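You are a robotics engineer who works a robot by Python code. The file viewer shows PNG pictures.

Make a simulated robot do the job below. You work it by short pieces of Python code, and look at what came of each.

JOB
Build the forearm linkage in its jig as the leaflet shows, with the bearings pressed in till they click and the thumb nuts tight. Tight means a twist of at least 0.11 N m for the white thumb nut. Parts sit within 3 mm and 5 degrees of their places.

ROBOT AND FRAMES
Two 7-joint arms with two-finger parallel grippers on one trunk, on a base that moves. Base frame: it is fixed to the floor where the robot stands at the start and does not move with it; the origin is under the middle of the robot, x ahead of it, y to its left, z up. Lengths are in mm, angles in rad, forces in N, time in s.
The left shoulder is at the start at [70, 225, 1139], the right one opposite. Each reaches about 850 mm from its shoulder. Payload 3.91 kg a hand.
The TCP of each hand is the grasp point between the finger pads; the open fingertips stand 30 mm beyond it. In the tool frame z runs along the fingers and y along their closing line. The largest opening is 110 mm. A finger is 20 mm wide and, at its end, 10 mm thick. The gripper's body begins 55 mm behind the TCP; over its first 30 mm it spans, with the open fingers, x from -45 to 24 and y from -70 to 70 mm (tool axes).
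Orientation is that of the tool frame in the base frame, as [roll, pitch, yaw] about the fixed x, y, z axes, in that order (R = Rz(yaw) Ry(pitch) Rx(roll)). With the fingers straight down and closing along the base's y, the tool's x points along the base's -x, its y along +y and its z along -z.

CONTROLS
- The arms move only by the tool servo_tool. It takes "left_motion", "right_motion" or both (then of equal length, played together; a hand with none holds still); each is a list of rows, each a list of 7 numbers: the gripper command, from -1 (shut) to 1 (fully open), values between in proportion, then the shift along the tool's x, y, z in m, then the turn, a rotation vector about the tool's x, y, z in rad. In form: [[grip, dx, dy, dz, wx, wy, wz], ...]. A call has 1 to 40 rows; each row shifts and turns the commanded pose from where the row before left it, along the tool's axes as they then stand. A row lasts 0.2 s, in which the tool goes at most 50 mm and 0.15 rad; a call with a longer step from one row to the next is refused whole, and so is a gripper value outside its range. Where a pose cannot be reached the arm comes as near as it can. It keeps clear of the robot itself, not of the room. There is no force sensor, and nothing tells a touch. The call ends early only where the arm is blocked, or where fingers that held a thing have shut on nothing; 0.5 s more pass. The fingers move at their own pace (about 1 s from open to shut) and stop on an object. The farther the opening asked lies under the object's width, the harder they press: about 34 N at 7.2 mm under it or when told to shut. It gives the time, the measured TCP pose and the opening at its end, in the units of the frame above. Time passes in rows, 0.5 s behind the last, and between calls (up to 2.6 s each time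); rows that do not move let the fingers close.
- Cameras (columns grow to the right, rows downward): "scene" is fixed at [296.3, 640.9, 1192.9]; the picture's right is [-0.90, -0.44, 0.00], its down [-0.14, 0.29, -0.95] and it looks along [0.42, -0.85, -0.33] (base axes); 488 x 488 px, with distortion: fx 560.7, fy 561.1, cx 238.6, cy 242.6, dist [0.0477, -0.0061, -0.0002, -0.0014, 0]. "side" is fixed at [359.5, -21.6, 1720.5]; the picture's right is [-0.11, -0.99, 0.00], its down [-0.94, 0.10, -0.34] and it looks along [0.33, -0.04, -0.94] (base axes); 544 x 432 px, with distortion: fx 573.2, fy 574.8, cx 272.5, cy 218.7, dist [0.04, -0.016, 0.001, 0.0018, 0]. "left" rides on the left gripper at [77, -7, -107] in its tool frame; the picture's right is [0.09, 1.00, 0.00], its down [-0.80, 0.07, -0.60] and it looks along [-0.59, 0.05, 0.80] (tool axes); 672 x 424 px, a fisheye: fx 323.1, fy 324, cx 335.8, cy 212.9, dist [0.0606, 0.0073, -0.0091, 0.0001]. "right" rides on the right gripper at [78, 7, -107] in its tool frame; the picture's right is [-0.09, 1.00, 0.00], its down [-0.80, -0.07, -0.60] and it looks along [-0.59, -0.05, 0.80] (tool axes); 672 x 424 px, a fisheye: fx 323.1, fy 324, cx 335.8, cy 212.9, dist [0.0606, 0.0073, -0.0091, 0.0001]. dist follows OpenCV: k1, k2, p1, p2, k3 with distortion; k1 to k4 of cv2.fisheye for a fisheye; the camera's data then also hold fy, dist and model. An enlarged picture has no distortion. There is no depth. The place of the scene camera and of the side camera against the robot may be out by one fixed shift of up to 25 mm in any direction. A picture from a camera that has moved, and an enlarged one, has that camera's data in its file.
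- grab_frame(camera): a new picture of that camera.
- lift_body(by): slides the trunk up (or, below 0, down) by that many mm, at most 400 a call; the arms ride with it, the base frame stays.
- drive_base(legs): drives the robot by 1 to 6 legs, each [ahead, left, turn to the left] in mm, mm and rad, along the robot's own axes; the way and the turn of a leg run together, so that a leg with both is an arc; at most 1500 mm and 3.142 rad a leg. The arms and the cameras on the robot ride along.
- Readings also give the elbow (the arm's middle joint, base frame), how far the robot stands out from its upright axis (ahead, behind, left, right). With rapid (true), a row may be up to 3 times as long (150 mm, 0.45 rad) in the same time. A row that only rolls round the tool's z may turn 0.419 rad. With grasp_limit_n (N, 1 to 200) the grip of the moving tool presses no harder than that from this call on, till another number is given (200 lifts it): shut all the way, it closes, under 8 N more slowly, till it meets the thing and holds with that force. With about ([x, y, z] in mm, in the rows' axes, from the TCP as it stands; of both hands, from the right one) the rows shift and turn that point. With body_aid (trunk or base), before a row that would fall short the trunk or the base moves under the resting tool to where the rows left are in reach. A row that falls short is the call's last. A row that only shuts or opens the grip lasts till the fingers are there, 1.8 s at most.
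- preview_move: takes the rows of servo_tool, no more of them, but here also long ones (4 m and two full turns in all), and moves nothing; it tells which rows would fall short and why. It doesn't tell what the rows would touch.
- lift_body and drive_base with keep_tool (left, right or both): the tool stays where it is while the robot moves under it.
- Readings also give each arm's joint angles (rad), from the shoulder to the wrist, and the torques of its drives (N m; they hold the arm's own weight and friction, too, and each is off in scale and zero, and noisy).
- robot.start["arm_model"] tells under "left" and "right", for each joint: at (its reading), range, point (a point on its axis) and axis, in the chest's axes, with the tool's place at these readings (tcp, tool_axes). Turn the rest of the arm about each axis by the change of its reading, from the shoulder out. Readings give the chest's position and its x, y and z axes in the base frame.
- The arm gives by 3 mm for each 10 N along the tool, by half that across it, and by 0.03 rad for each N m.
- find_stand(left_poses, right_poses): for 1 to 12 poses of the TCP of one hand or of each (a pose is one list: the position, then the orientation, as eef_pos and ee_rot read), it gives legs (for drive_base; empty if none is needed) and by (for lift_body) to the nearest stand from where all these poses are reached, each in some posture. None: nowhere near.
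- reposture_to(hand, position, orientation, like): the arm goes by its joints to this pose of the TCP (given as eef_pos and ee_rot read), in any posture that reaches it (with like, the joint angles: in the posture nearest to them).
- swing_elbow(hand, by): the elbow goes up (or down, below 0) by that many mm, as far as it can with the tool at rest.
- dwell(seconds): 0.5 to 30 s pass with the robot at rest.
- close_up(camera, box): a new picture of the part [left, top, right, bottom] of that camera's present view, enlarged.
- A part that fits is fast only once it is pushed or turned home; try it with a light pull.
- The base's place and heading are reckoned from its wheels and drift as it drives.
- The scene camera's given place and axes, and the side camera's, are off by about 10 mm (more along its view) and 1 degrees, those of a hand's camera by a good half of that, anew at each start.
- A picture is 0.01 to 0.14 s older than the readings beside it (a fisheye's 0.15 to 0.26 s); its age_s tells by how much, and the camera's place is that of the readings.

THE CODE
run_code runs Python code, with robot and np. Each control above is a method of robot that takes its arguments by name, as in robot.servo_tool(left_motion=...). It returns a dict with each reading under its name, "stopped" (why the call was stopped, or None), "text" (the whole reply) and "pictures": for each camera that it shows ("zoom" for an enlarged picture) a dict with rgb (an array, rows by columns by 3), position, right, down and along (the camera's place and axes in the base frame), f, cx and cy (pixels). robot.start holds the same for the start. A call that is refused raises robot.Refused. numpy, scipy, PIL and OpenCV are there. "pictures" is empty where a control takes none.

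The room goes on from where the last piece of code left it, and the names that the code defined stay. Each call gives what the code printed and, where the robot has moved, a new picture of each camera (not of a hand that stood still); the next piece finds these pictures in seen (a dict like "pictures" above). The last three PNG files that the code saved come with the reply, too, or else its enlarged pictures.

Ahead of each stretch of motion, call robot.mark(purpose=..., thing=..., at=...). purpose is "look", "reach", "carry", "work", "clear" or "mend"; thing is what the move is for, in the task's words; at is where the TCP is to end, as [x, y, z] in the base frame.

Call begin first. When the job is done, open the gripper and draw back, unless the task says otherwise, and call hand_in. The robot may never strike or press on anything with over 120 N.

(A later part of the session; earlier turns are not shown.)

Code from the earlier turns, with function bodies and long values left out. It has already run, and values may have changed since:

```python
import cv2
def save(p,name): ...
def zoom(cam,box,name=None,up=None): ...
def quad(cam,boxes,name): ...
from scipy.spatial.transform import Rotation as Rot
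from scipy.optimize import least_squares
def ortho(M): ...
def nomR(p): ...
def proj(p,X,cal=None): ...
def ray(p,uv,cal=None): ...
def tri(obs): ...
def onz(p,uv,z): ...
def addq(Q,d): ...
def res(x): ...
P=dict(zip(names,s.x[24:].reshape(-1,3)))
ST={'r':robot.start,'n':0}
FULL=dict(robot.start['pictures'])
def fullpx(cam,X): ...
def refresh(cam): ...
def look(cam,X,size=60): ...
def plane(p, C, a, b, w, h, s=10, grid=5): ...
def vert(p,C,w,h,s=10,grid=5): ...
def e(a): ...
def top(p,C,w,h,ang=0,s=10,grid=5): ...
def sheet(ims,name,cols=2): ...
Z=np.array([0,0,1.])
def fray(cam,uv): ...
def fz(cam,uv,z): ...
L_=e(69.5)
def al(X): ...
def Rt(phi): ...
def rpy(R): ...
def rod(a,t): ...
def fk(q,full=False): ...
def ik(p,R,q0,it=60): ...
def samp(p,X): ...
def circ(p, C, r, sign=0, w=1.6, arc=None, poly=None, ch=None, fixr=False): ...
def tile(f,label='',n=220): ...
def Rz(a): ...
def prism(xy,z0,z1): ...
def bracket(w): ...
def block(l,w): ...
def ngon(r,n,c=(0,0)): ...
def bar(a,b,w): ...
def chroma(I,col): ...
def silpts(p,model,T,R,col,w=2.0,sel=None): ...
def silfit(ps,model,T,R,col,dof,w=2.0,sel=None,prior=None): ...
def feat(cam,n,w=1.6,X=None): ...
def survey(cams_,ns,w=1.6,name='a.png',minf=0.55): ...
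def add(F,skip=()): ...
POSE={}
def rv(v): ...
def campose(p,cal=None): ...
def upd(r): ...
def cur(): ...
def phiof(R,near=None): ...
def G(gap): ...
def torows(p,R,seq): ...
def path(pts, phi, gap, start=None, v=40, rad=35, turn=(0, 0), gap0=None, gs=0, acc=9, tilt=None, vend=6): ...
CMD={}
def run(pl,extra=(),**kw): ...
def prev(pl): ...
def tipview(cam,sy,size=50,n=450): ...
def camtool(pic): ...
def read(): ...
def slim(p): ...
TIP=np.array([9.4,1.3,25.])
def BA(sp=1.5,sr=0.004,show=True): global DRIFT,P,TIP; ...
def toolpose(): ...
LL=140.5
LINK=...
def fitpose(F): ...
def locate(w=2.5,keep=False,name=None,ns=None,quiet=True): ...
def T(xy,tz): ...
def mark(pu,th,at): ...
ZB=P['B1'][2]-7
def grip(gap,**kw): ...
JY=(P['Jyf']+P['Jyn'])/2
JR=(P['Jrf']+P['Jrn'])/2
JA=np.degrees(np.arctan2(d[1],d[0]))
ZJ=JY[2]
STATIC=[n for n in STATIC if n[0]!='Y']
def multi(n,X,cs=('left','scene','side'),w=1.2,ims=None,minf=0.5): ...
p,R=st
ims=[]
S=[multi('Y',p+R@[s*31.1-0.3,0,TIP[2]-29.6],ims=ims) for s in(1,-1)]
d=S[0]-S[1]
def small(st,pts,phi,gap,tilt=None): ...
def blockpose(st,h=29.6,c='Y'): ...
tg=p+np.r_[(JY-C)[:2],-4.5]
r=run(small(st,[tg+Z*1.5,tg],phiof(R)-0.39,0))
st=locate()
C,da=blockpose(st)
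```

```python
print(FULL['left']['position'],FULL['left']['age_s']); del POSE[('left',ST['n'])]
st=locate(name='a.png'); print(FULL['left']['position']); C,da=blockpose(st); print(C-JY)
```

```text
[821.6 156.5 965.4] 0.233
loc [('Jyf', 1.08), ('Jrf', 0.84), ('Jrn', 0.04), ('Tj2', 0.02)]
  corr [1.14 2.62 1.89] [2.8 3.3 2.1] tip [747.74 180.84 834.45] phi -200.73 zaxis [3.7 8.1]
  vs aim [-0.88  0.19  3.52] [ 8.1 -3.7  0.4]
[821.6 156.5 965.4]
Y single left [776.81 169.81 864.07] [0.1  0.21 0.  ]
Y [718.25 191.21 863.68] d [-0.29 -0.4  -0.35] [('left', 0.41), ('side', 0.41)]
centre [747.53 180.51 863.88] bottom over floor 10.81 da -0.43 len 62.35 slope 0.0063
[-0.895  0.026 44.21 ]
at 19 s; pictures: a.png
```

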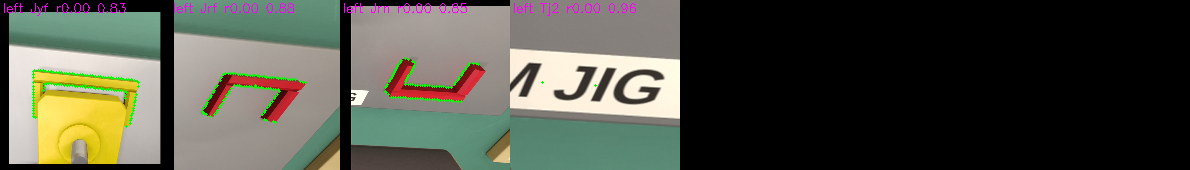

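```python
import io,contextlib
def fitpose(F):
    k=('left',ST['n']); pr=np.array([2.5]*3+[.003]*3)
    def f(x,pw):
        POSE[k]=x*pr; r=[]
        for n,g in F:
            p=g['p']; sg=np.hypot(0.4,0.05*p['f']/np.linalg.norm(g['C']-p['position']))*(1 if g['frac']>.8 else 1.6)*(1.6 if n[0]=='L' else 1)
            q=(proj(p,P[n])-g['uv'])/sg; r.append(q/(1+(q@q)/6)**pw)
        return np.concatenate(r+[x])
    x=POSE.get(k,np.zeros(6))/pr
    for pw in (0,.25,.4): s=least_squares(f,x,args=(pw,)); x=s.x
    f(x,0); return s
def locate(w=2.5,keep=False,name='loc.png',ns=None):
    k=('left',ST['n']); FULL['left']['st']=-1; refresh('left')
    if k not in POSE:
        prevk=max(q for q in POSE if q[0]=='left'); POSE[k]=POSE[prevk]*[.8,.8,.8,.3,.3,.3]
    for it,ww in enumerate((w,1.5,0.9,0.9)):
        with contextlib.redirect_stdout(io.StringIO()): F=survey(('left',),ns or STATIC,ww,name if it else None,0.6)
        if F:
            mv=np.median([np.linalg.norm(g['C']-P[n]) for n,g in F]); fitpose(F)
            if it and mv<0.25: break
    print('loc',[(n,round(float(np.linalg.norm(onz(g['p'],g['uv'],P[n][2])-P[n])),2)) for n,g in F])
    ST['F']=F
    if keep: add(F)
    p,R=toolpose(); print('  corr',POSE[k][:3].round(2),(POSE[k][3:]*1e3).round(1),'tip',(p+R[:,2]*TIP[2]).round(2),'phi %.2f'%phiof(R),'zaxis',(R[:2,2]*1e3).round(1))
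    if 'p' in CMD: print('  vs aim',(p-CMD['p']).round(2),(Rot.from_matrix(R@CMD['R'].T).as_rotvec()*1e3).round(1))
    return p,R
del POSE[('left',ST['n'])]
st=locate(); C,da=blockpose(st); print(C-JY)
```

```text
loc [('Jyf', 0.03), ('Jrf', 0.05), ('Jrn', 0.13), ('Tj2', 0.12)]
  corr [1.62 4.03 2.34] [0.9 3.8 7.3] tip [748.02 181.59 834.9 ] phi -200.43 zaxis [3.2 6.3]
  vs aim [-0.59  0.98  3.96] [ 6.2 -3.2  5.6]
Y single left [777.16 170.76 864.52] [0.09 0.21 0.  ]
Y [718.2  191.6  863.76] d [-0.58 -0.66 -0.71] [('left', 0.78), ('side', 0.78)]
centre [747.68 181.18 864.14] bottom over floor 11.07 da -1.04 len 62.54 slope 0.0122
[-0.744  0.699 44.475]
at 19 s; pictures: loc.png
```

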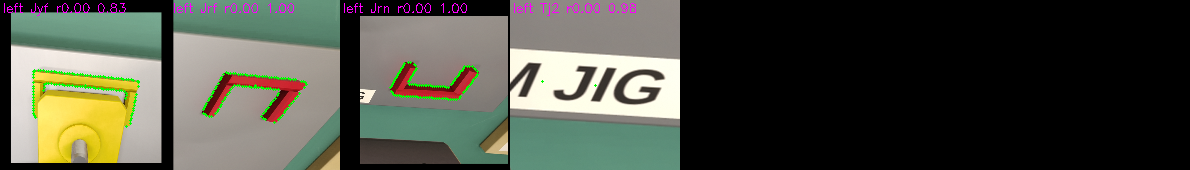

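```python
def settle(s=0.5):
    r=robot.dwell(seconds=s); ST['r']=r; ST['n']+=1; print('  settled t',r['t'],r['left_eef_pos'],'gap',r['left_finger_gap'],'tau',r['left_joint torques']); return r
del POSE[('left',ST['n'])]
settle()
st=locate(); C,da=blockpose(st); print(C-JY)
```

```text
settled t 19.2 [749.7, 178.3, 858.4] gap 43.1 tau [7.01, -2.15, 6.7, 0.33, 0.06, 0.01, 0.03]
loc [('R1', 0.22), ('Jyf', 0.04), ('Jrf', 0.03), ('Jrn', 0.11), ('Tj2', 0.07), ('Tb1', 0.05)]
  corr [0.96 3.05 0.4 ] [-1.9  0.9 -0.3] tip [748.26 180.76 832.21] phi -200.84 zaxis [6.4 2.4]
  vs aim [-0.43  0.25  1.27] [ 2.4 -6.4 -1.5]
Y [777.11 169.92 861.65] d [-0.02  0.29 -0.32] [('left', 0.04), ('scene', 0.04)]
Y [719.05 191.55 861.48] d [ 0.04 -0.21 -0.17] [('left', 0.23), ('scene', 0.15), ('side', 0.26)]
centre [748.08 180.73 861.56] bottom over floor 8.50 da -0.08 len 61.96 slope 0.0028
[-0.349  0.251 41.897]
at 19 s; pictures: scene, side, loc.png
```

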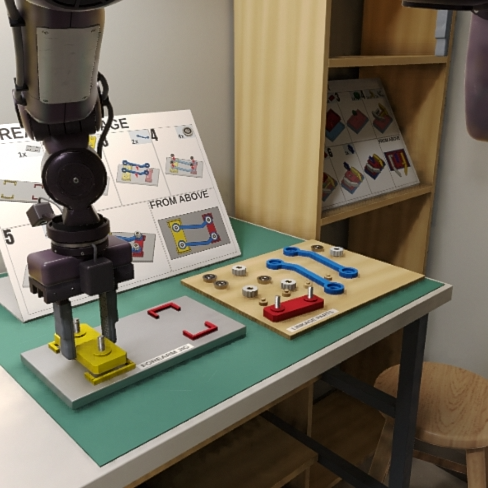

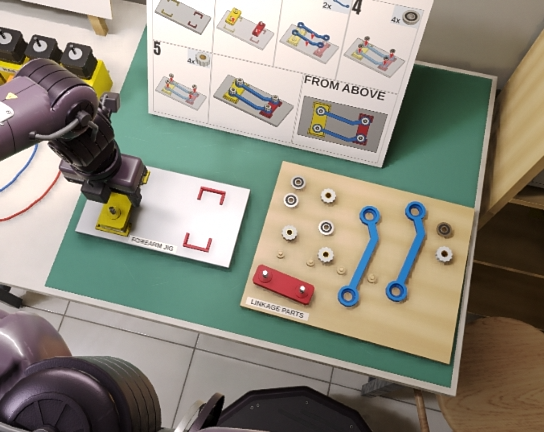

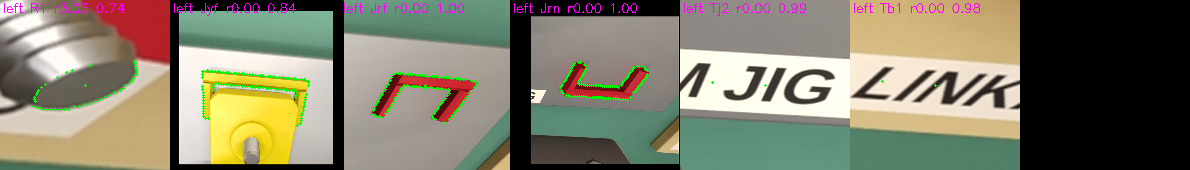

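```python
def halftilt(R,k=0.5):
    v=Rot.from_matrix(Rt(phiof(R)).T@R).as_rotvec(); return v*k
p,R=st; tg=p+np.r_[(JY-C)[:2],-9.2]
r=run(small(st,[tg+Z*6,tg+Z*3,tg],phiof(R),0,halftilt(R))); settle()
st=locate(); C,da=blockpose(st); print(C-JY)
```

```text
t 20.1 stopped None pos [748.4, 177.0, 849.7] rot [-3.138, -0.003, -0.364] gap 43.1 
  q [1.684, 1.52, -2.196, 1.759, -1.063, -0.093, -1.168] tau [6.45, -2.12, 6.03, 0.54, 0.05, 0.25, 0.08]
  rows 3 err [-0.05 -3.45  1.8 ] [ 1.1 -0.9 -0.3]
  settled t 20.6 [748.4, 177.0, 849.7] gap 43.1 tau [6.9, -1.31, 5.96, 0.7, 0.18, 0.11, 0.02]
loc [('R1', 0.06), ('Jyf', 0.05), ('Jrf', 0.01), ('Jrn', 0.04), ('Tj2', 0.03), ('Tb1', 0.03)]
  corr [-0.76  2.85 -0.5 ] [-0.2 -0.6 -0.4] tip [748.64 180.05 823.57] phi -200.84 zaxis [4.3 2.2]
  vs aim [ 0.09 -0.46  0.56] [ 1.  -1.  -0.1]
Y [777.54 169.13 853.02] d [-0.04  0.22 -0.25] [('left', 0.03), ('scene', 0.03)]
Y [719.34 190.95 853.  ] d [-0.11 -0.09 -0.08] [('left', 0.06), ('scene', 0.05), ('side', 0.09)]
centre [748.44 180.04 853.01] bottom over floor -0.06 da 0.04 len 62.16 slope 0.0004
[ 0.014 -0.437 33.34 ]
at 21 s; pictures: scene, left, side, loc.png
```

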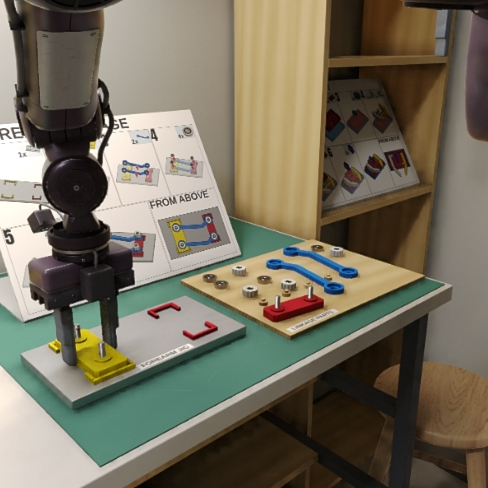

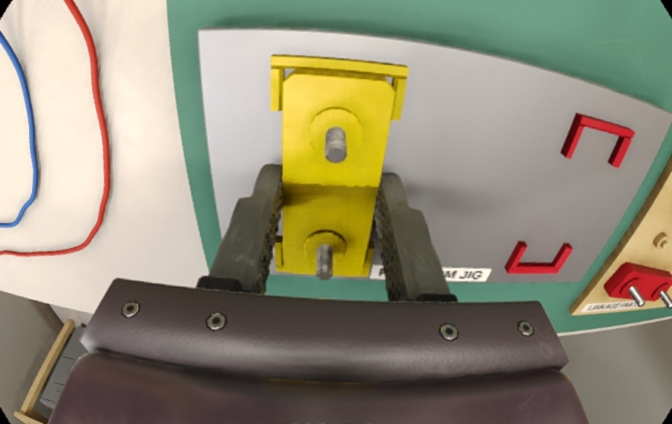

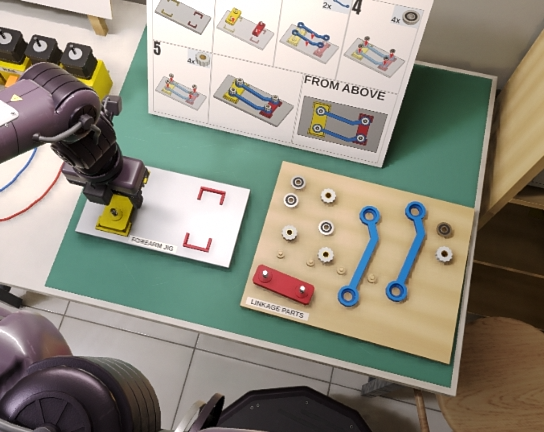

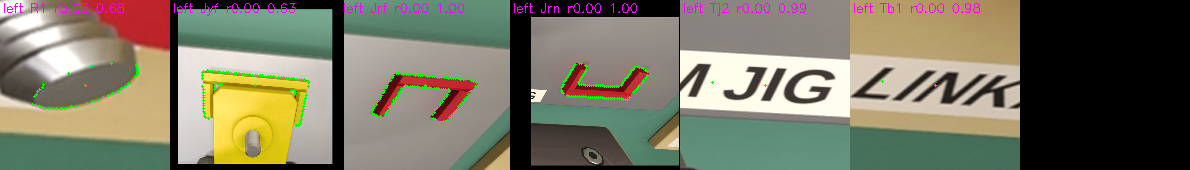

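```python
add(ST['F'],skip=['Jyf','R1'])
STATIC=[n for n in STATIC if n[:2]!='Jy']
p,R=st
mark('clear','yellow block',p+Z*50); grip(54)
CR=(P['R1']+P['R2'])/2; d=P['R2']-P['R1']; fr=np.degrees(np.arctan2(d[1],d[0])); print(CR,fr)
mark('reach','red block',T(CR,ZB+3.5))
r=run(path([T(p,885),T(CR,885),T(CR,ZB+22)],fr,54,start=st,turn=(30,20),vend=3)); settle()
st=locate(keep=True)
ims=[]
P['Syf']=multi('S',np.array([777.54,169.13,853.02]),ims=ims);P['Syn']=multi('S',np.array([719.34,190.95,853.]),ims=ims); sheet(ims,'a.png',4)
```

```text
t 22.0 stopped None pos [747.1, 176.7, 848.1] rot [-3.138, -0.001, -0.364] gap 53.8 
  q [1.681, 1.518, -2.197, 1.758, -1.058, -0.091, -1.168] tau [7.15, -1.25, 6.53, -0.05, 0.09, 0.08, -0.02]
[575.186 -66.483 846.975] -119.46268744325316
t 26.1 stopped None pos [574.5, -69.8, 862.2] rot [-3.138, 0.001, 1.059] gap 53.8 
  q [1.482, 0.833, -2.011, 2.136, -1.162, -0.316, 1.293] tau [10.75, 1.09, 5.31, 1.61, 0.06, -0.08, 0.0]
  rows 15 err [-0.69 -3.32  1.7 ] [0.9 3.6 2.4]
  settled t 26.6 [574.8, -69.6, 861.7] gap 53.8 tau [11.06, 0.94, 5.7, 1.9, -0.05, 0.0, 0.07]
loc [('B1', 0.0), ('B2', 0.05), ('B3', 0.04), ('N1', 0.04), ('N2', 0.06), ('R1', 0.08), ('R2', 0.02), ('LAf', 0.0), ('Tb1', 0.02)]
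  corr [-1.22  2.16  0.48] [ 0.7  0.3 -1.6] tip [575.04 -67.3  835.51] phi -119.43 zaxis [-3.8  1.9]
  vs aim [-0.05 -0.86 -0.1 ] [1.9 3.8 0.6]
S [777.66 169.09 852.9 ] d [ 0.12 -0.04 -0.12] [('scene', 0.05), ('side', 0.05)]
S [719.41 190.98 852.87] d [ 0.07  0.03 -0.13] [('scene', 0.08), ('side', 0.08)]
at 27 s; pictures: scene, left, side, loc.png, a.png
```

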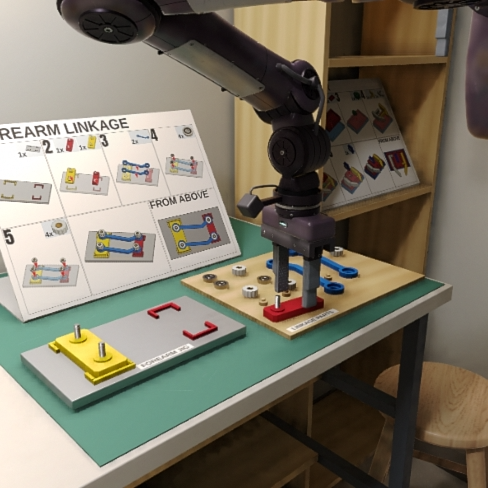

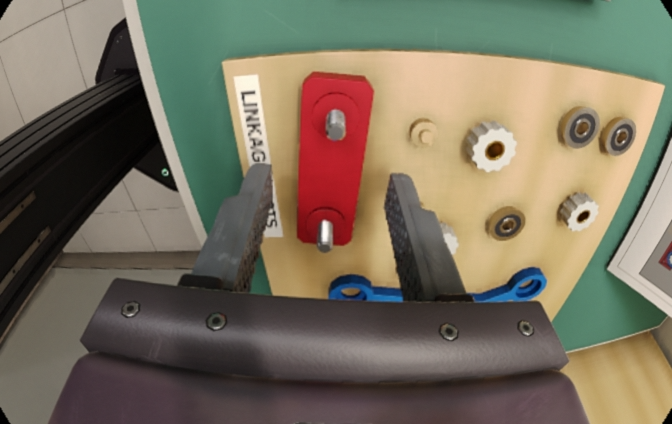

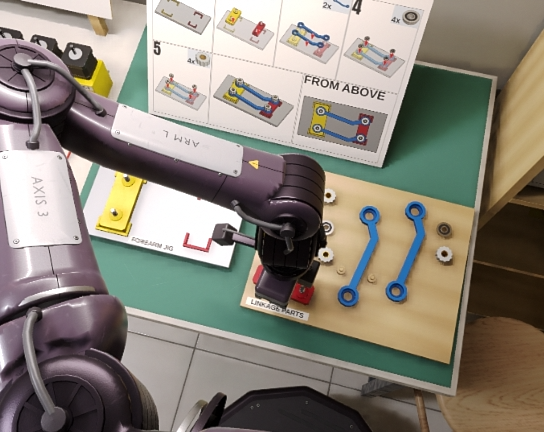

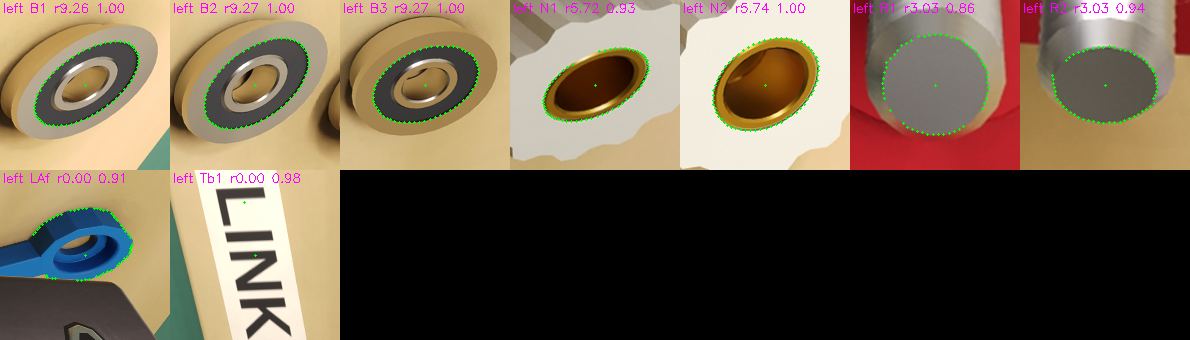

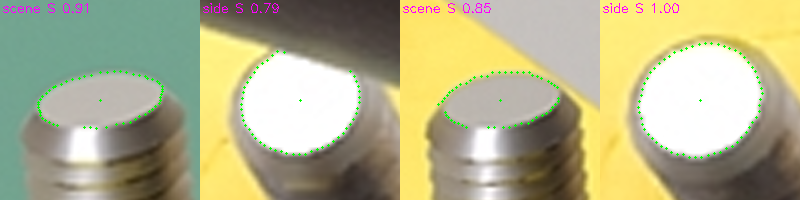

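```python
p,R=st; tg=T(CR,ZB+3.8)
r=run(small(st,[tg+Z*11,tg+Z*4,tg],fr,48,halftilt(R)))
r=grip(0); STATIC=[n for n in STATIC if n[0]!='R']+['Syf','Syn']
if 29<r['left_finger_gap']<34:
    s0=(CMD['p'],CMD['R']); tg=T(JR,ZJ+3.8+13); mark('carry','red block',tg-Z*13)
    r=run(path([T(CR,872),T(JR,872),tg],JA,0,start=s0,turn=(25,8),vend=3,rad=25)); settle()
    st=locate(); C,da=blockpose(st,c='R'); print(C-JR)
```

```text
t 27.5 stopped None pos [576.6, -68.9, 843.0] rot [3.14, 0.007, 1.059] gap 48.2 
  q [1.438, 0.827, -2.028, 2.098, -1.114, -0.351, 1.248] tau [11.1, 0.42, 5.69, 2.11, 0.02, 0.04, 0.04]
  rows 3 err [ 1.41 -2.42  0.7 ] [-7.8  0.1  2.4]
t 28.8 stopped None pos [575.2, -68.3, 843.7] rot [-3.142, 0.007, 1.059] gap 31.3 
  q [1.438, 0.829, -2.028, 2.1, -1.114, -0.351, 1.25] tau [11.28, 0.3, 5.83, 2.38, -0.09, -0.11, 0.06]
t 32.2 stopped None pos [700.7, 47.2, 861.9] rot [-3.138, 0.0, 2.781] gap 31.3 
  q [1.449, 1.274, -1.918, 1.943, -1.141, -0.195, 2.393] tau [9.39, 1.16, 6.4, 0.84, 0.02, 0.08, -0.01]
  rows 15 err [ 1.53 -1.62  0.54] [-3.4  1.3 -2.7]
  settled t 32.7 [700.8, 47.1, 861.8] gap 31.3 tau [9.98, 1.45, 6.46, 1.39, -0.06, 0.02, 0.02]
loc [('B1', 0.06), ('B2', 0.07), ('B3', 0.04), ('N1', 0.03), ('N2', 0.07), ('Jrn', 0.18), ('LAf', 0.12), ('Tj1', 0.05), ('Tj2', 0.03), ('Syf', 0.01), ('Syn', 0.04)]
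  corr [ 0.38  0.79 -0.19] [-1.4 -0.7 -0.6] tip [700.56  49.23 835.66] phi -20.79 zaxis [-3.7 -3.2]
  vs aim [ 1.48  0.49 -0.81] [-3.2  3.6 -5. ]
R [671.63  60.38 865.85] d [0.03 0.01 0.52] [('left', 0.03), ('scene', 0.01), ('side', 0.02)]
R single left [730.04  38.08 865.19] [ 0.29 -0.21  0.  ]
centre [700.83  49.23 865.52] bottom over floor 12.45 da 0.39 len 62.52 slope 0.0108
[ 1.661  0.412 45.866]
at 33 s; pictures: scene, left, side, loc.png
```

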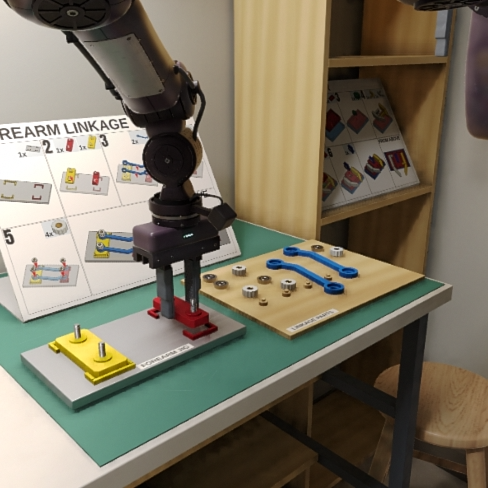

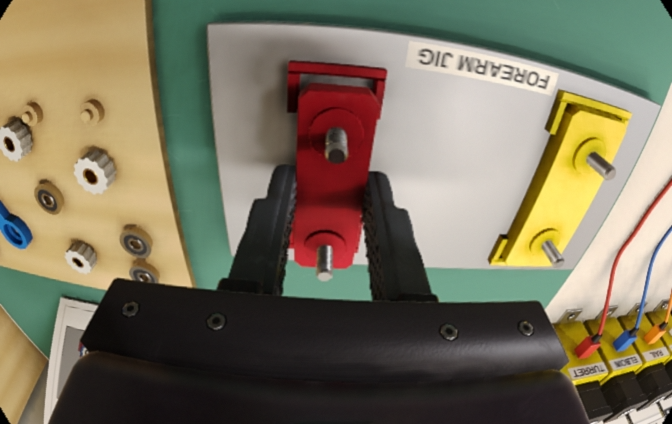

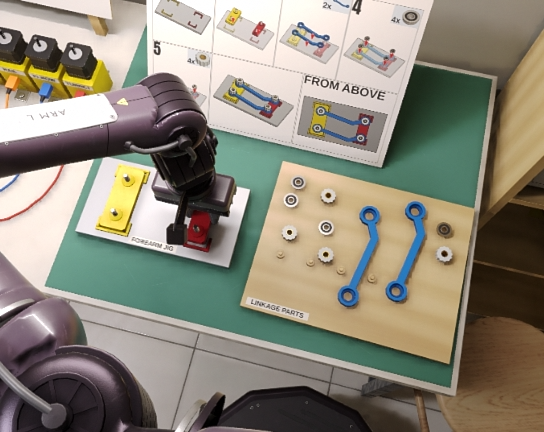

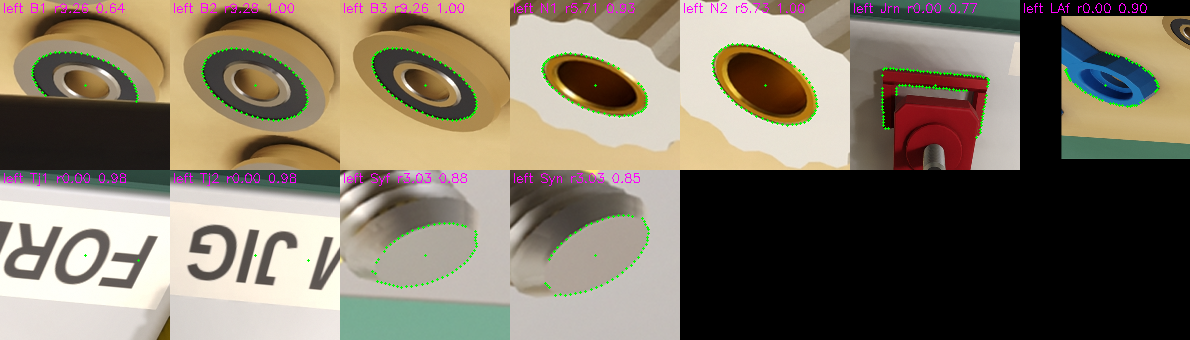

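```python
add(ST['F'],skip=['Jrn','Syf','Syn']); STATIC=[n for n in STATIC if n[0]!='J']
p,R=st; tg=p+np.array([-1.55,-0.65,-13.2])
r=run(small(st,[tg+Z*10.5,tg+Z*8.5,tg+Z*6,tg+Z*3,tg],phiof(R)+0.35,0,halftilt(R))); settle()
st=locate(); C,da=blockpose(st,30,c='R'); print(C-JR)
```

```text
t 34.0 stopped None pos [698.8, 46.7, 848.5] rot [-3.138, 0.001, 2.79] gap 31.3 
  q [1.419, 1.258, -1.927, 1.923, -1.107, -0.211, 2.393] tau [9.22, 2.25, 6.14, 1.46, -0.07, 0.08, 0.01]
  rows 5 err [-0.31 -1.96  1.15] [-2.1 -1.5  5.2]
  settled t 34.5 [698.8, 46.8, 848.5] gap 31.3 tau [9.22, 2.24, 5.78, 1.32, -0.13, 0.19, 0.02]
loc [('B2', 0.07), ('B3', 0.04), ('N1', 0.07), ('N2', 0.05), ('Tj1', 0.04), ('Tj2', 0.02), ('Syf', 0.03), ('Syn', 0.04)]
  corr [ 0.05  2.12 -0.07] [-0.7  0.2 -1.9] tip [699.17  49.21 823.23] phi -20.32 zaxis [-1.6 -3.7]
  vs aim [0.11 0.65 0.77] [-2.1 -0.2  2.2]
R [670.01  60.08 853.42] d [-0.05 -0.04  0.18] [('left', 0.08), ('scene', 0.05), ('side', 0.03)]
R single left [728.24  38.45 853.22] [-0.15 -0.07  0.  ]
centre [699.13  49.27 853.32] bottom over floor 0.25 da -0.13 len 62.12 slope 0.0032
[-0.044  0.451 33.668]
at 35 s; pictures: scene, left, side, loc.png
```

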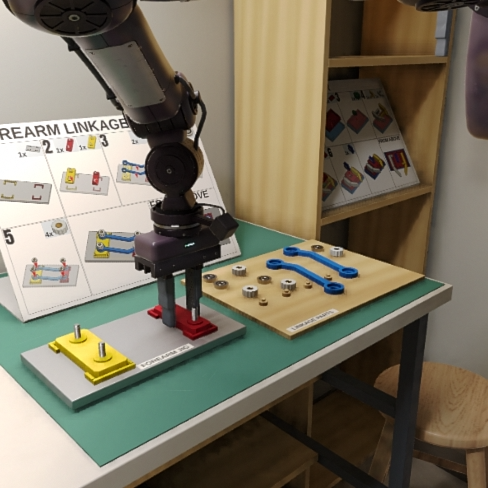

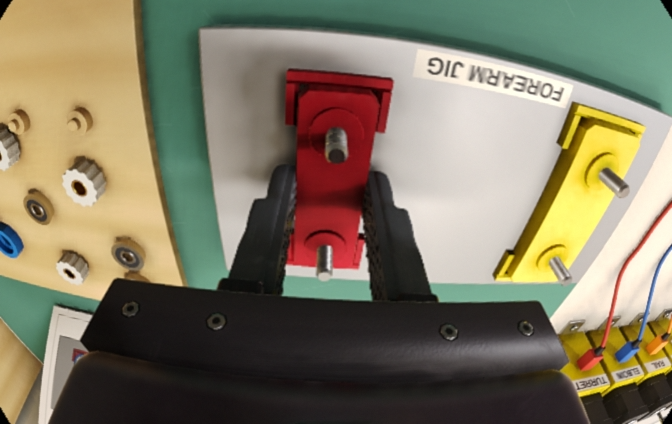

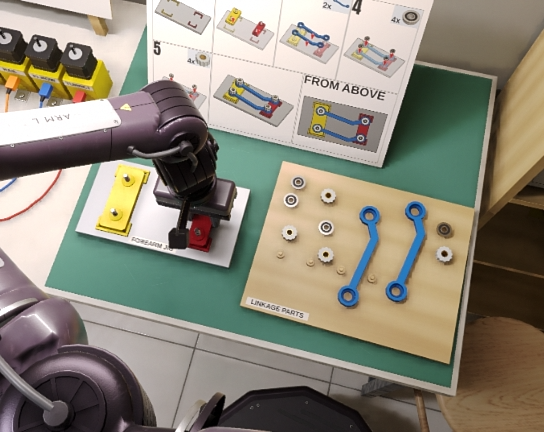

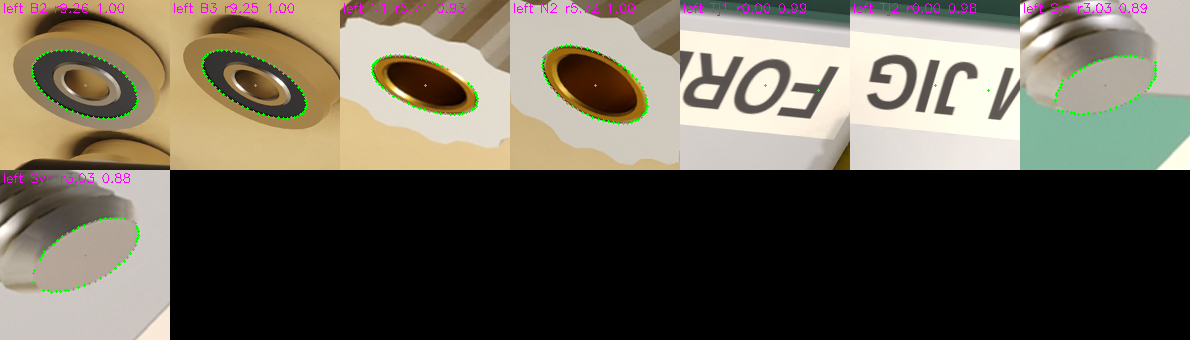

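```python
p,R=st; tg=p-L_*0.7-Z*0.4
r=run(small(st,[tg],phiof(R)-0.1,0,halftilt(R,1)))
mark('clear','red block',p+Z*50); grip(42)
def linkgrip(k,x=3):
    C=(P[k+'f']+P[k+'n'])/2; d=P[k+'f']-P[k+'n']; a=np.degrees(np.arctan2(d[1],d[0])); g=np.array([x,-17.4*(x+LL/2)/(34.3+LL/2),0])
    return C+Rz(a)@g,a-9.45,g
GA,fa,gl=linkgrip('LA'); print(GA,fa)
mark('reach','first blue link',T(GA,ZB+2))
pl=path([T(p,872),T(GA,872),T(GA,ZB+20)],fa,26,start=(CMD['p'],CMD['R']),turn=(30,20),vend=3,gap0=42,gs=40,rad=22); prev(pl)
r=run(pl); settle()
st=locate(); add(ST['F'],skip=['Syf','Syn'])
ims=[]
P['Srn']=multi('S',np.array([669.8,59.5,853.1]),ims=ims);P['Srf']=multi('S',np.array([728.0,37.8,853.1]),ims=ims); sheet(ims,'a.png',4)
```

```text
t 34.8 stopped None pos [698.7, 46.7, 848.4] rot [-3.139, 0.001, 2.79] gap 31.3 
  q [1.419, 1.258, -1.927, 1.923, -1.107, -0.211, 2.393] tau [8.78, 1.02, 6.12, 1.13, 0.18, 0.04, 0.01]
  rows 1 err [-0.27 -1.95  0.68] [ 1.  -1.7  4.8]
t 35.6 stopped None pos [700.2, 45.7, 848.4] rot [-3.139, -0.001, 2.79] gap 41.9 
  q [1.417, 1.255, -1.927, 1.92, -1.105, -0.213, 2.395] tau [9.79, 2.28, 6.27, 1.22, -0.1, 0.08, -0.01]
[ 607.822 -206.47   822.506] -33.33606368742309
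13 every row is in reach
t 38.5 stopped None pos [607.4, -210.2, 858.1] rot [3.138, 0.002, 2.571] gap 25.9 
  q [1.431, 0.412, -1.861, 1.667, -1.237, -0.169, 2.798] tau [15.08, 0.5, 7.15, 1.08, 0.08, -0.1, 0.03]
  rows 13 err [-0.42 -3.73 -0.4 ] [ 1.9 -3.6 11.2]
  settled t 39.0 [607.5, -210.1, 858.5] gap 25.9 tau [15.13, 0.49, 7.01, 0.82, -0.04, 0.02, 0.01]
loc [('B1', 0.04), ('B2', 0.03), ('B3', 0.01), ('B4', 0.04), ('N1', 0.1), ('N4', 0.02), ('LBn', 0.16)]
  corr [-1.39  0.8  -0.03] [ 1.7 -0.3 -1.6] tip [ 607.1  -209.33  832.51] phi -32.85 zaxis [4.7 0.9]
  vs aim [-0.84 -2.88 -1.1 ] [ 0.9 -4.7  8.6]
S [669.91  59.57 852.95] d [ 0.11  0.07 -0.15] [('scene', 0.03), ('side', 0.03)]
S [728.33  38.   852.86] d [ 0.33  0.2  -0.24] [('scene', 0.04), ('side', 0.04)]
at 39 s; pictures: scene, left, side, loc.png, a.png
```

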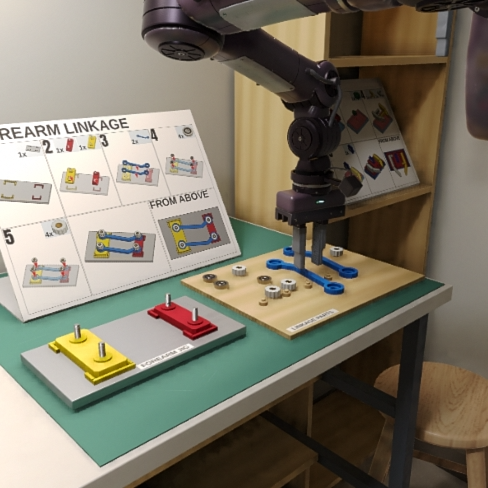

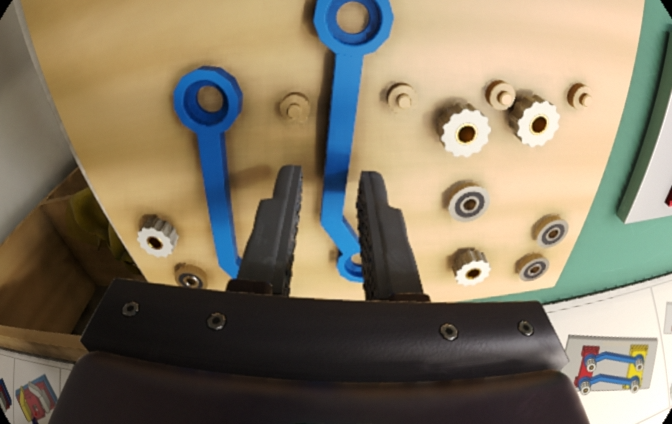

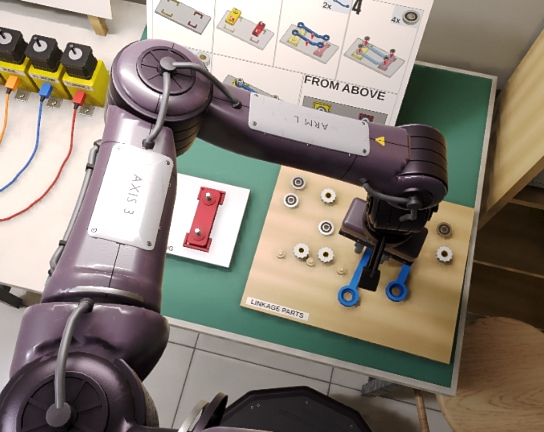

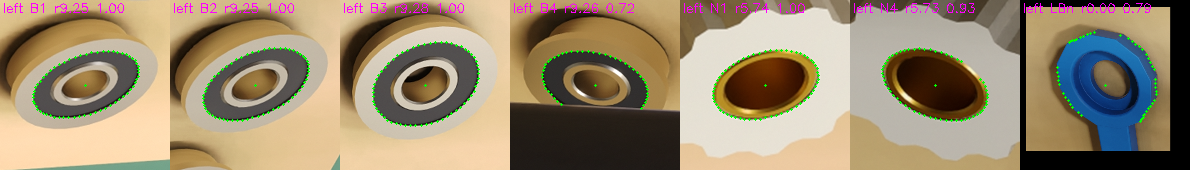

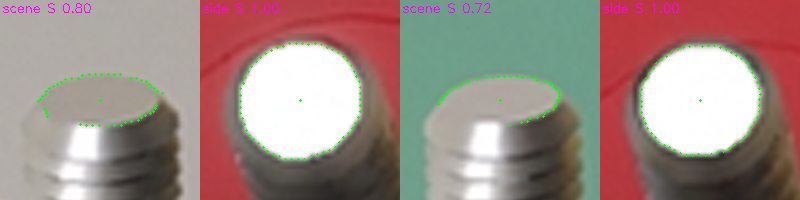

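```python
old=P['N2'].copy()
P['N2b']=fz('side',(302,250.5),old[2]); print(old,P['N2b'])
ims=[]
X=multi('N',P['N2b'],w=2,ims=ims); P['N2b']=X
for n in ('N1','N3','N4','B1','B2','B3','B4','LAn','LAf','LBn','LBf','Syn','Syf'): multi(n,P[n],cs=('left','scene','side'))
STATIC=[n for n in STATIC if n!='N2']+['N2b','Srn','Srf']
save(look('scene',(X+P['N3'])/2,120),'a.png'); save(look('left',(X+P['N3'])/2,110),'b.png')
q,Rq=np.array([699.,48.5,847.7]),Rt(-20.4)
for row in pl[0]: q=q+Rq@np.array(row[1:4])*1000; Rq=Rq@rv(np.array(row[4:])); print((q-Z*TIP[2]).round(0),end='')
```

```text
[658.309 -86.678 826.666] [ 625.142 -102.925  826.666]
N [ 625.87 -101.67  826.63] d [ 0.73  1.26 -0.04] [('left', 0.01), ('scene', 0.01)]
N1 [ 714.77 -159.02  826.68] d [-0.01  0.02  0.03] [('left', 0.05), ('scene', 0.03), ('side', 0.05)]
N3 [ 614.55 -139.78  826.71] d [ 0.04 -0.04  0.03] [('left', 0.06), ('scene', 0.04), ('side', 0.04)]
N4 [ 593.88 -327.74  826.68] d [-0.01  0.01  0.03] [('left', 0.02), ('scene', 0.01), ('side', 0.02)]
B1 [ 747.02 -113.12  820.58] d [ 0.02  0.   -0.03] [('left', 0.01), ('scene', 0.01), ('side', 0.02)]
B2 [716.29 -96.83 820.64] d [0.   0.04 0.03] [('left', 0.02), ('scene', 0.03), ('side', 0.03)]
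B3 [ 661.79 -148.04  820.65] d [-0.04 -0.    0.02] [('left', 0.01), ('scene', 0.06), ('side', 0.06)]
B4 [ 636.17 -338.54  820.62] d [-0.02  0.02 -0.01] [('left', 0.0), ('side', 0.0)]
LAn [ 545.77 -165.56  822.58] d [-0.03  0.11  0.08] [('left', 0.0), ('scene', 0.05), ('side', 0.05)]
LAf single scene [ 674.5  -222.68  822.51] [ 0.27 -0.13  0.  ]
LBn [ 544.86 -242.04  822.58] d [0.05 0.03 0.06] [('left', 0.09), ('scene', 0.05), ('side', 0.05)]
LBf single scene [ 673.59 -299.13  822.52] [ 0.21 -0.27  0.  ]
Syn single scene [719.56 190.94 852.87] [ 0.14 -0.04  0.  ]
Syf [777.98 168.72 852.63] d [ 0.33 -0.37 -0.27] [('scene', 0.09), ('side', 0.09)]
[699.  49. 833.][699.  49. 850.][695.  37. 870.][684.   6. 872.][671. -29. 872.][659. -64. 871.][646. -99. 871.][ 634. -134.  871.][ 622. -169.  871.][ 612. -196.  869.][ 608. -207.  852.][ 608. -207.  839.][ 608. -207.  832.]
at 39 s; pictures: a.png, b.png
```

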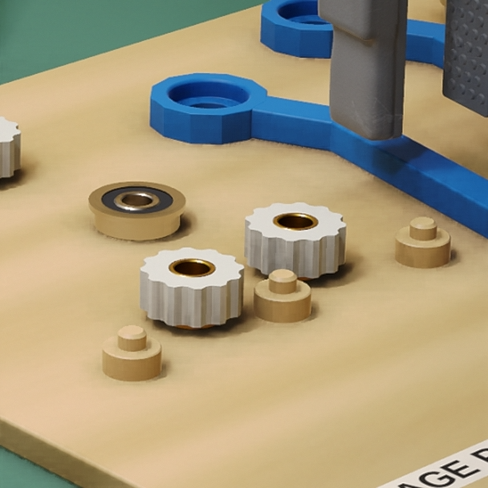

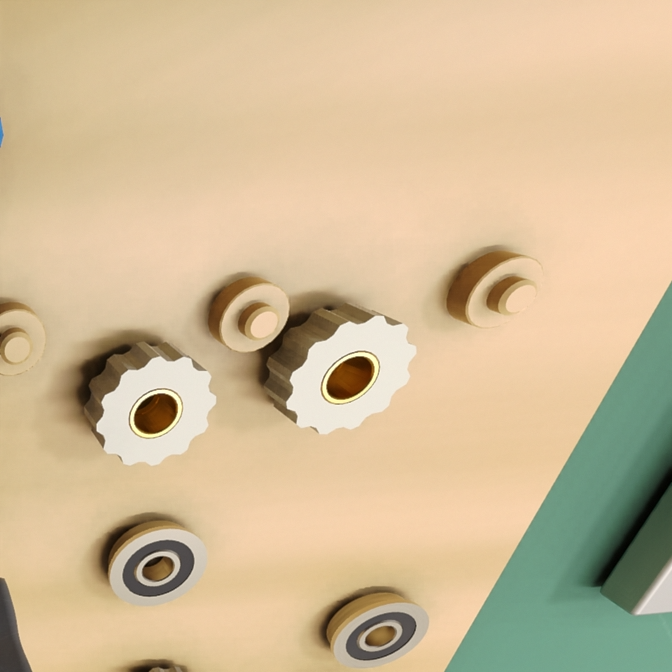

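```python
p,R=st; tg=T(GA,ZB+2.2)
r=run(small(st,[tg+Z*11,tg+Z*4,tg],fa,26,halftilt(R)))
r=grip(0); STATIC=[n for n in STATIC if n[:2]!='LA']
def linktarget(s):
    a,b=P['Sy'+s],P['Sr'+s]; d=b-a; return (a+b)/2,np.degrees(np.arctan2(d[1],d[0])),np.linalg.norm(d)
print(linktarget('f'),linktarget('n'))
def linkpose(st,name='a.png'):
    p,R=st; Rl=R@Rt(-9.45).T; C=p+R[:,2]*(TIP[2]-6.7)-Rl@gl
    ps=[]
    for c in('left','scene','side'):
        for s in(-1,1):
            X=C+Rl@[s*LL/2,0,-3]
            try: ps.append(look(c,X,55 if c=='left' else 100 if c=='scene' else 130))
            except Exception as ex: print(ex)
    f=silfit(ps,LINK,C,Rl,'b',[0,1,2,3,4,5],2.0,sel=[0,1])
    print('link',f['C'].round(2),'d',(f['C']-C).round(2),'yaw %.2f'%f['yaw'],'up',(f['R'][:2,2]*1e3).round(1),f['n'],round(f['rms'],2),f['sd'].round(2))
    ims=[]
    for d in f['D']:
        im=d[0]['rgb'].copy()
        for u in proj(d[0],d[1]@f['R'].T+f['C']): cv2.circle(im,tuple(int(round(a)) for a in u),1,(0,255,0),-1)
        ims.append(cv2.resize(im,None,fx=400/im.shape[1],fy=400/im.shape[1],interpolation=cv2.INTER_AREA))
    sheet(ims,name,3); return f
if 9<r['left_finger_gap']<14:
    C,a,_=linktarget('f'); g=C+Rz(a)@gl; mark('carry','first blue link',T(g,836.4))
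    r=run(path([T(GA,878),T(g,878),T(g,864)],a-9.45,0,start=(CMD['p'],CMD['R']),turn=(30,5),vend=3,rad=25)); settle()
    st=locate(); f=linkpose(st); print(f['C']-C,f['yaw']-a)
```

```text
t 40.0 stopped None pos [610.7, -207.0, 841.7] rot [3.138, 0.006, 2.561] gap 25.9 
  q [1.401, 0.412, -1.878, 1.641, -1.206, -0.19, 2.761] tau [14.67, -0.17, 6.5, 0.95, 0.06, -0.01, -0.02]
  rows 3 err [ 2.88 -0.53  1.  ] [-0.7 -4.6  1.2]
t 40.7 stopped None pos [609.8, -207.5, 843.0] rot [3.136, 0.004, 2.561] gap 10.7 
  q [1.401, 0.414, -1.878, 1.642, -1.208, -0.19, 2.763] tau [15.0, -0.07, 6.79, 1.0, 0.01, -0.04, 0.05]
(array([752.995, 103.545, 852.882]), np.float64(-110.61926639175776), np.float64(140.06433186010565)) (array([694.662, 125.275, 852.906]), np.float64(-110.64296045808914), np.float64(140.42334978616472))
t 44.7 stopped None pos [743.2, 103.5, 888.5] rot [3.14, -0.003, 1.045] gap 10.7 
  q [1.705, 1.4, -2.098, 1.868, -1.185, -0.096, 0.469] tau [8.75, -2.0, 6.98, 0.46, 0.01, -0.1, 0.08]
  rows 15 err [ 2.67 -1.53 -0.39] [ 1.8 -2.9 -1. ]
  settled t 45.2 [743.1, 103.5, 888.4] gap 10.7 tau [8.95, -1.79, 6.86, 0.27, 0.01, -0.05, 0.02]
loc [('Tj1', 0.02), ('Tj2', 0.03), ('Syf', 0.01), ('Syn', 0.06)]
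  corr [ 0.41  1.95 -0.73] [-1.5  1.  -0.2] tip [743.03 106.52 863.21] phi -120.28 zaxis [3.1 4.4]
  vs aim [ 2.42  1.38 -0.79] [ 4.5 -3.1 -3.8]
link [755.2  105.11 870.35] d [-0.27  0.15  0.41] yaw -110.88 up [-5.3 -7.3] [85, 22, 96, 68, 53, 104] 0.52 [0.02 0.02 0.03 0.06 0.15 0.01]
[ 2.203  1.56  17.472] -0.26399575443203105
at 45 s; pictures: scene, left, side, loc.png, a.png
```

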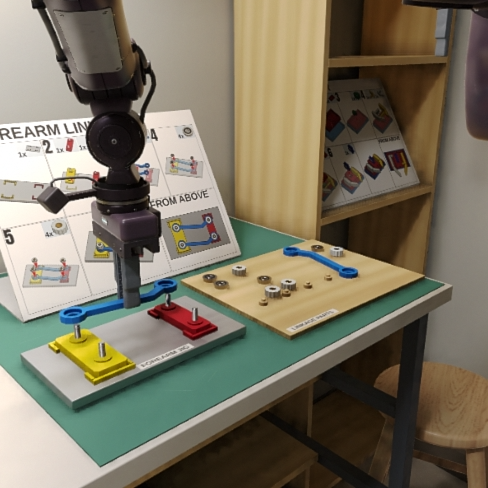

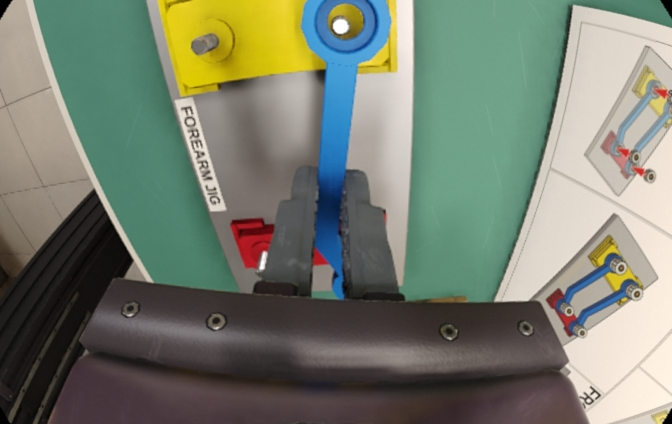

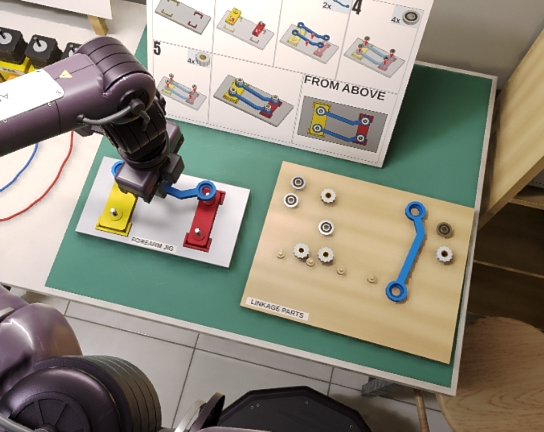

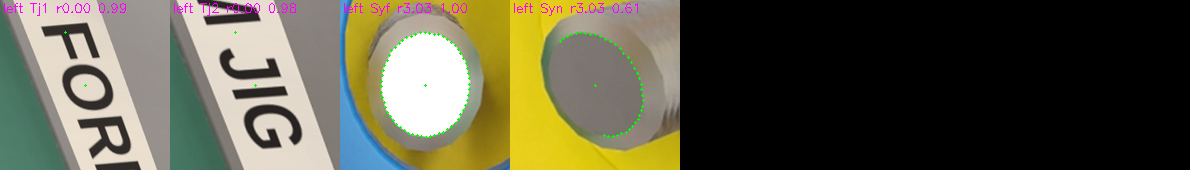

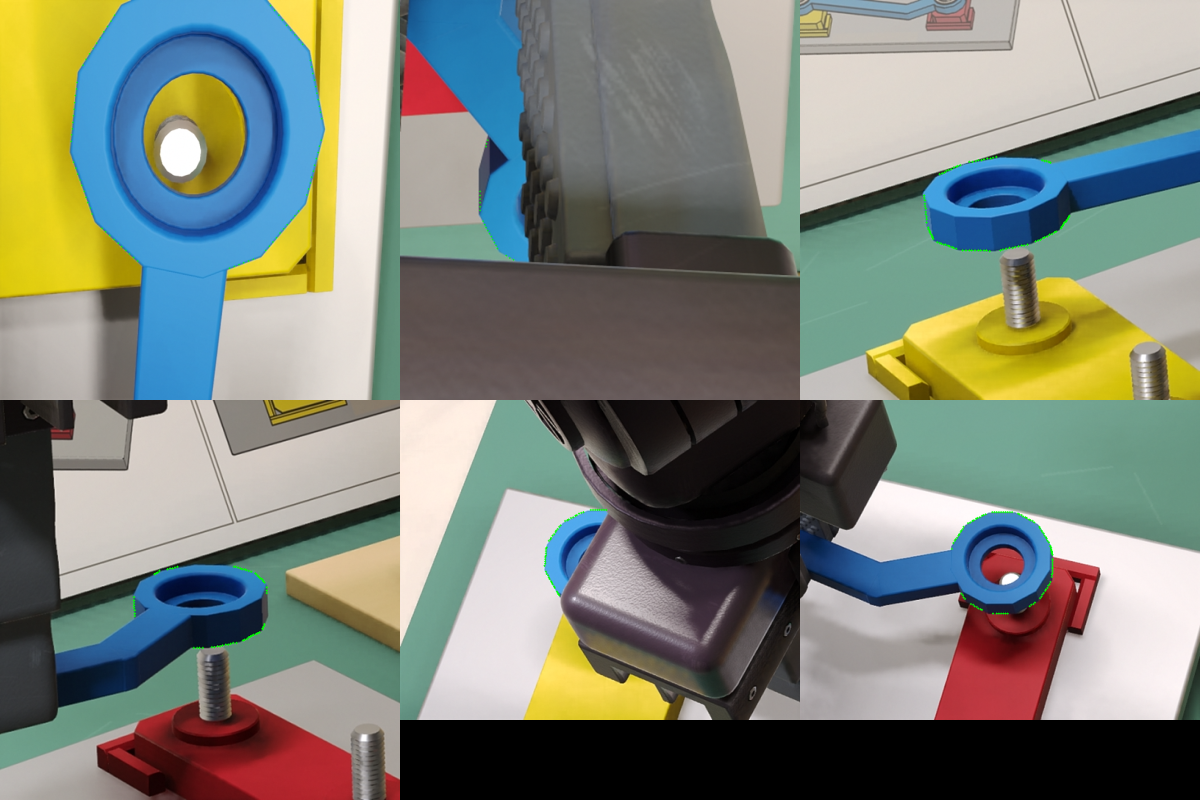

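```python
def bring(st,f,C,a,zs,gap=0,kt=0.7):
    p,R=st; v=Rot.from_matrix(Rz(a)@f['R'].T).as_rotvec()*[kt,kt,1]; Q=rv(v); R1=Q@R
    seq=[(np.array([C[0],C[1],z])+Q@(p-f['C']),R1,G(gap)) for z in zs]
    return torows(p,R,seq),seq[-1],phiof(R1)
r=run(bring(st,f,C,a,[867,864,859,852,847.5,845.2])); settle()
st=locate(); f=linkpose(st); print(f['C']-C,f['yaw']-a)
S={n:multi(n,P[n]) for n in('Syf','Srf')}
```

```text
t 46.9 stopped None pos [740.2, 102.1, 863.8] rot [-3.135, 0.004, 1.044] gap 10.7 
  q [1.642, 1.363, -2.115, 1.833, -1.108, -0.099, 0.466] tau [9.6, -0.3, 6.8, 0.56, -0.08, -0.12, 0.06]
  rows 6 err [-0.61 -2.78  0.82] [ 0.5  7.1 -2.9]
  settled t 47.4 [740.3, 102.1, 864.0] gap 10.7 tau [9.37, -1.02, 6.62, 0.29, -0.05, -0.03, 0.01]
loc [('Tj1', 0.02), ('Tj2', 0.0), ('Syf', 0.0), ('Syn', 0.05)]
  corr [-0.33  2.46 -0.64] [-0.6  2.  -0.8] tip [740.18 103.92 838.88] phi -120.28 zaxis [-7.5 -0.2]
  vs aim [-0.44 -0.95  0.78] [ 0.4  6.9 -4.6]
link [752.55 102.53 846.12] d [-0.15  0.14  0.64] yaw -110.87 up [17.7 -8.2] [83, 23, 75, 67, 53, 75] 0.48 [0.02 0.02 0.03 0.07 0.17 0.01]
[-0.449 -1.017 -6.763] -0.24630715696208938
Syf [777.68 169.11 852.94] d [0.02 0.02 0.04] [('left', 0.02), ('scene', 0.01), ('side', 0.01)]
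Srf [728.33  38.07 852.91] d [-0.    0.07  0.05] [('scene', 0.02), ('side', 0.02)]
at 47 s; pictures: scene, left, side, loc.png, a.png
```

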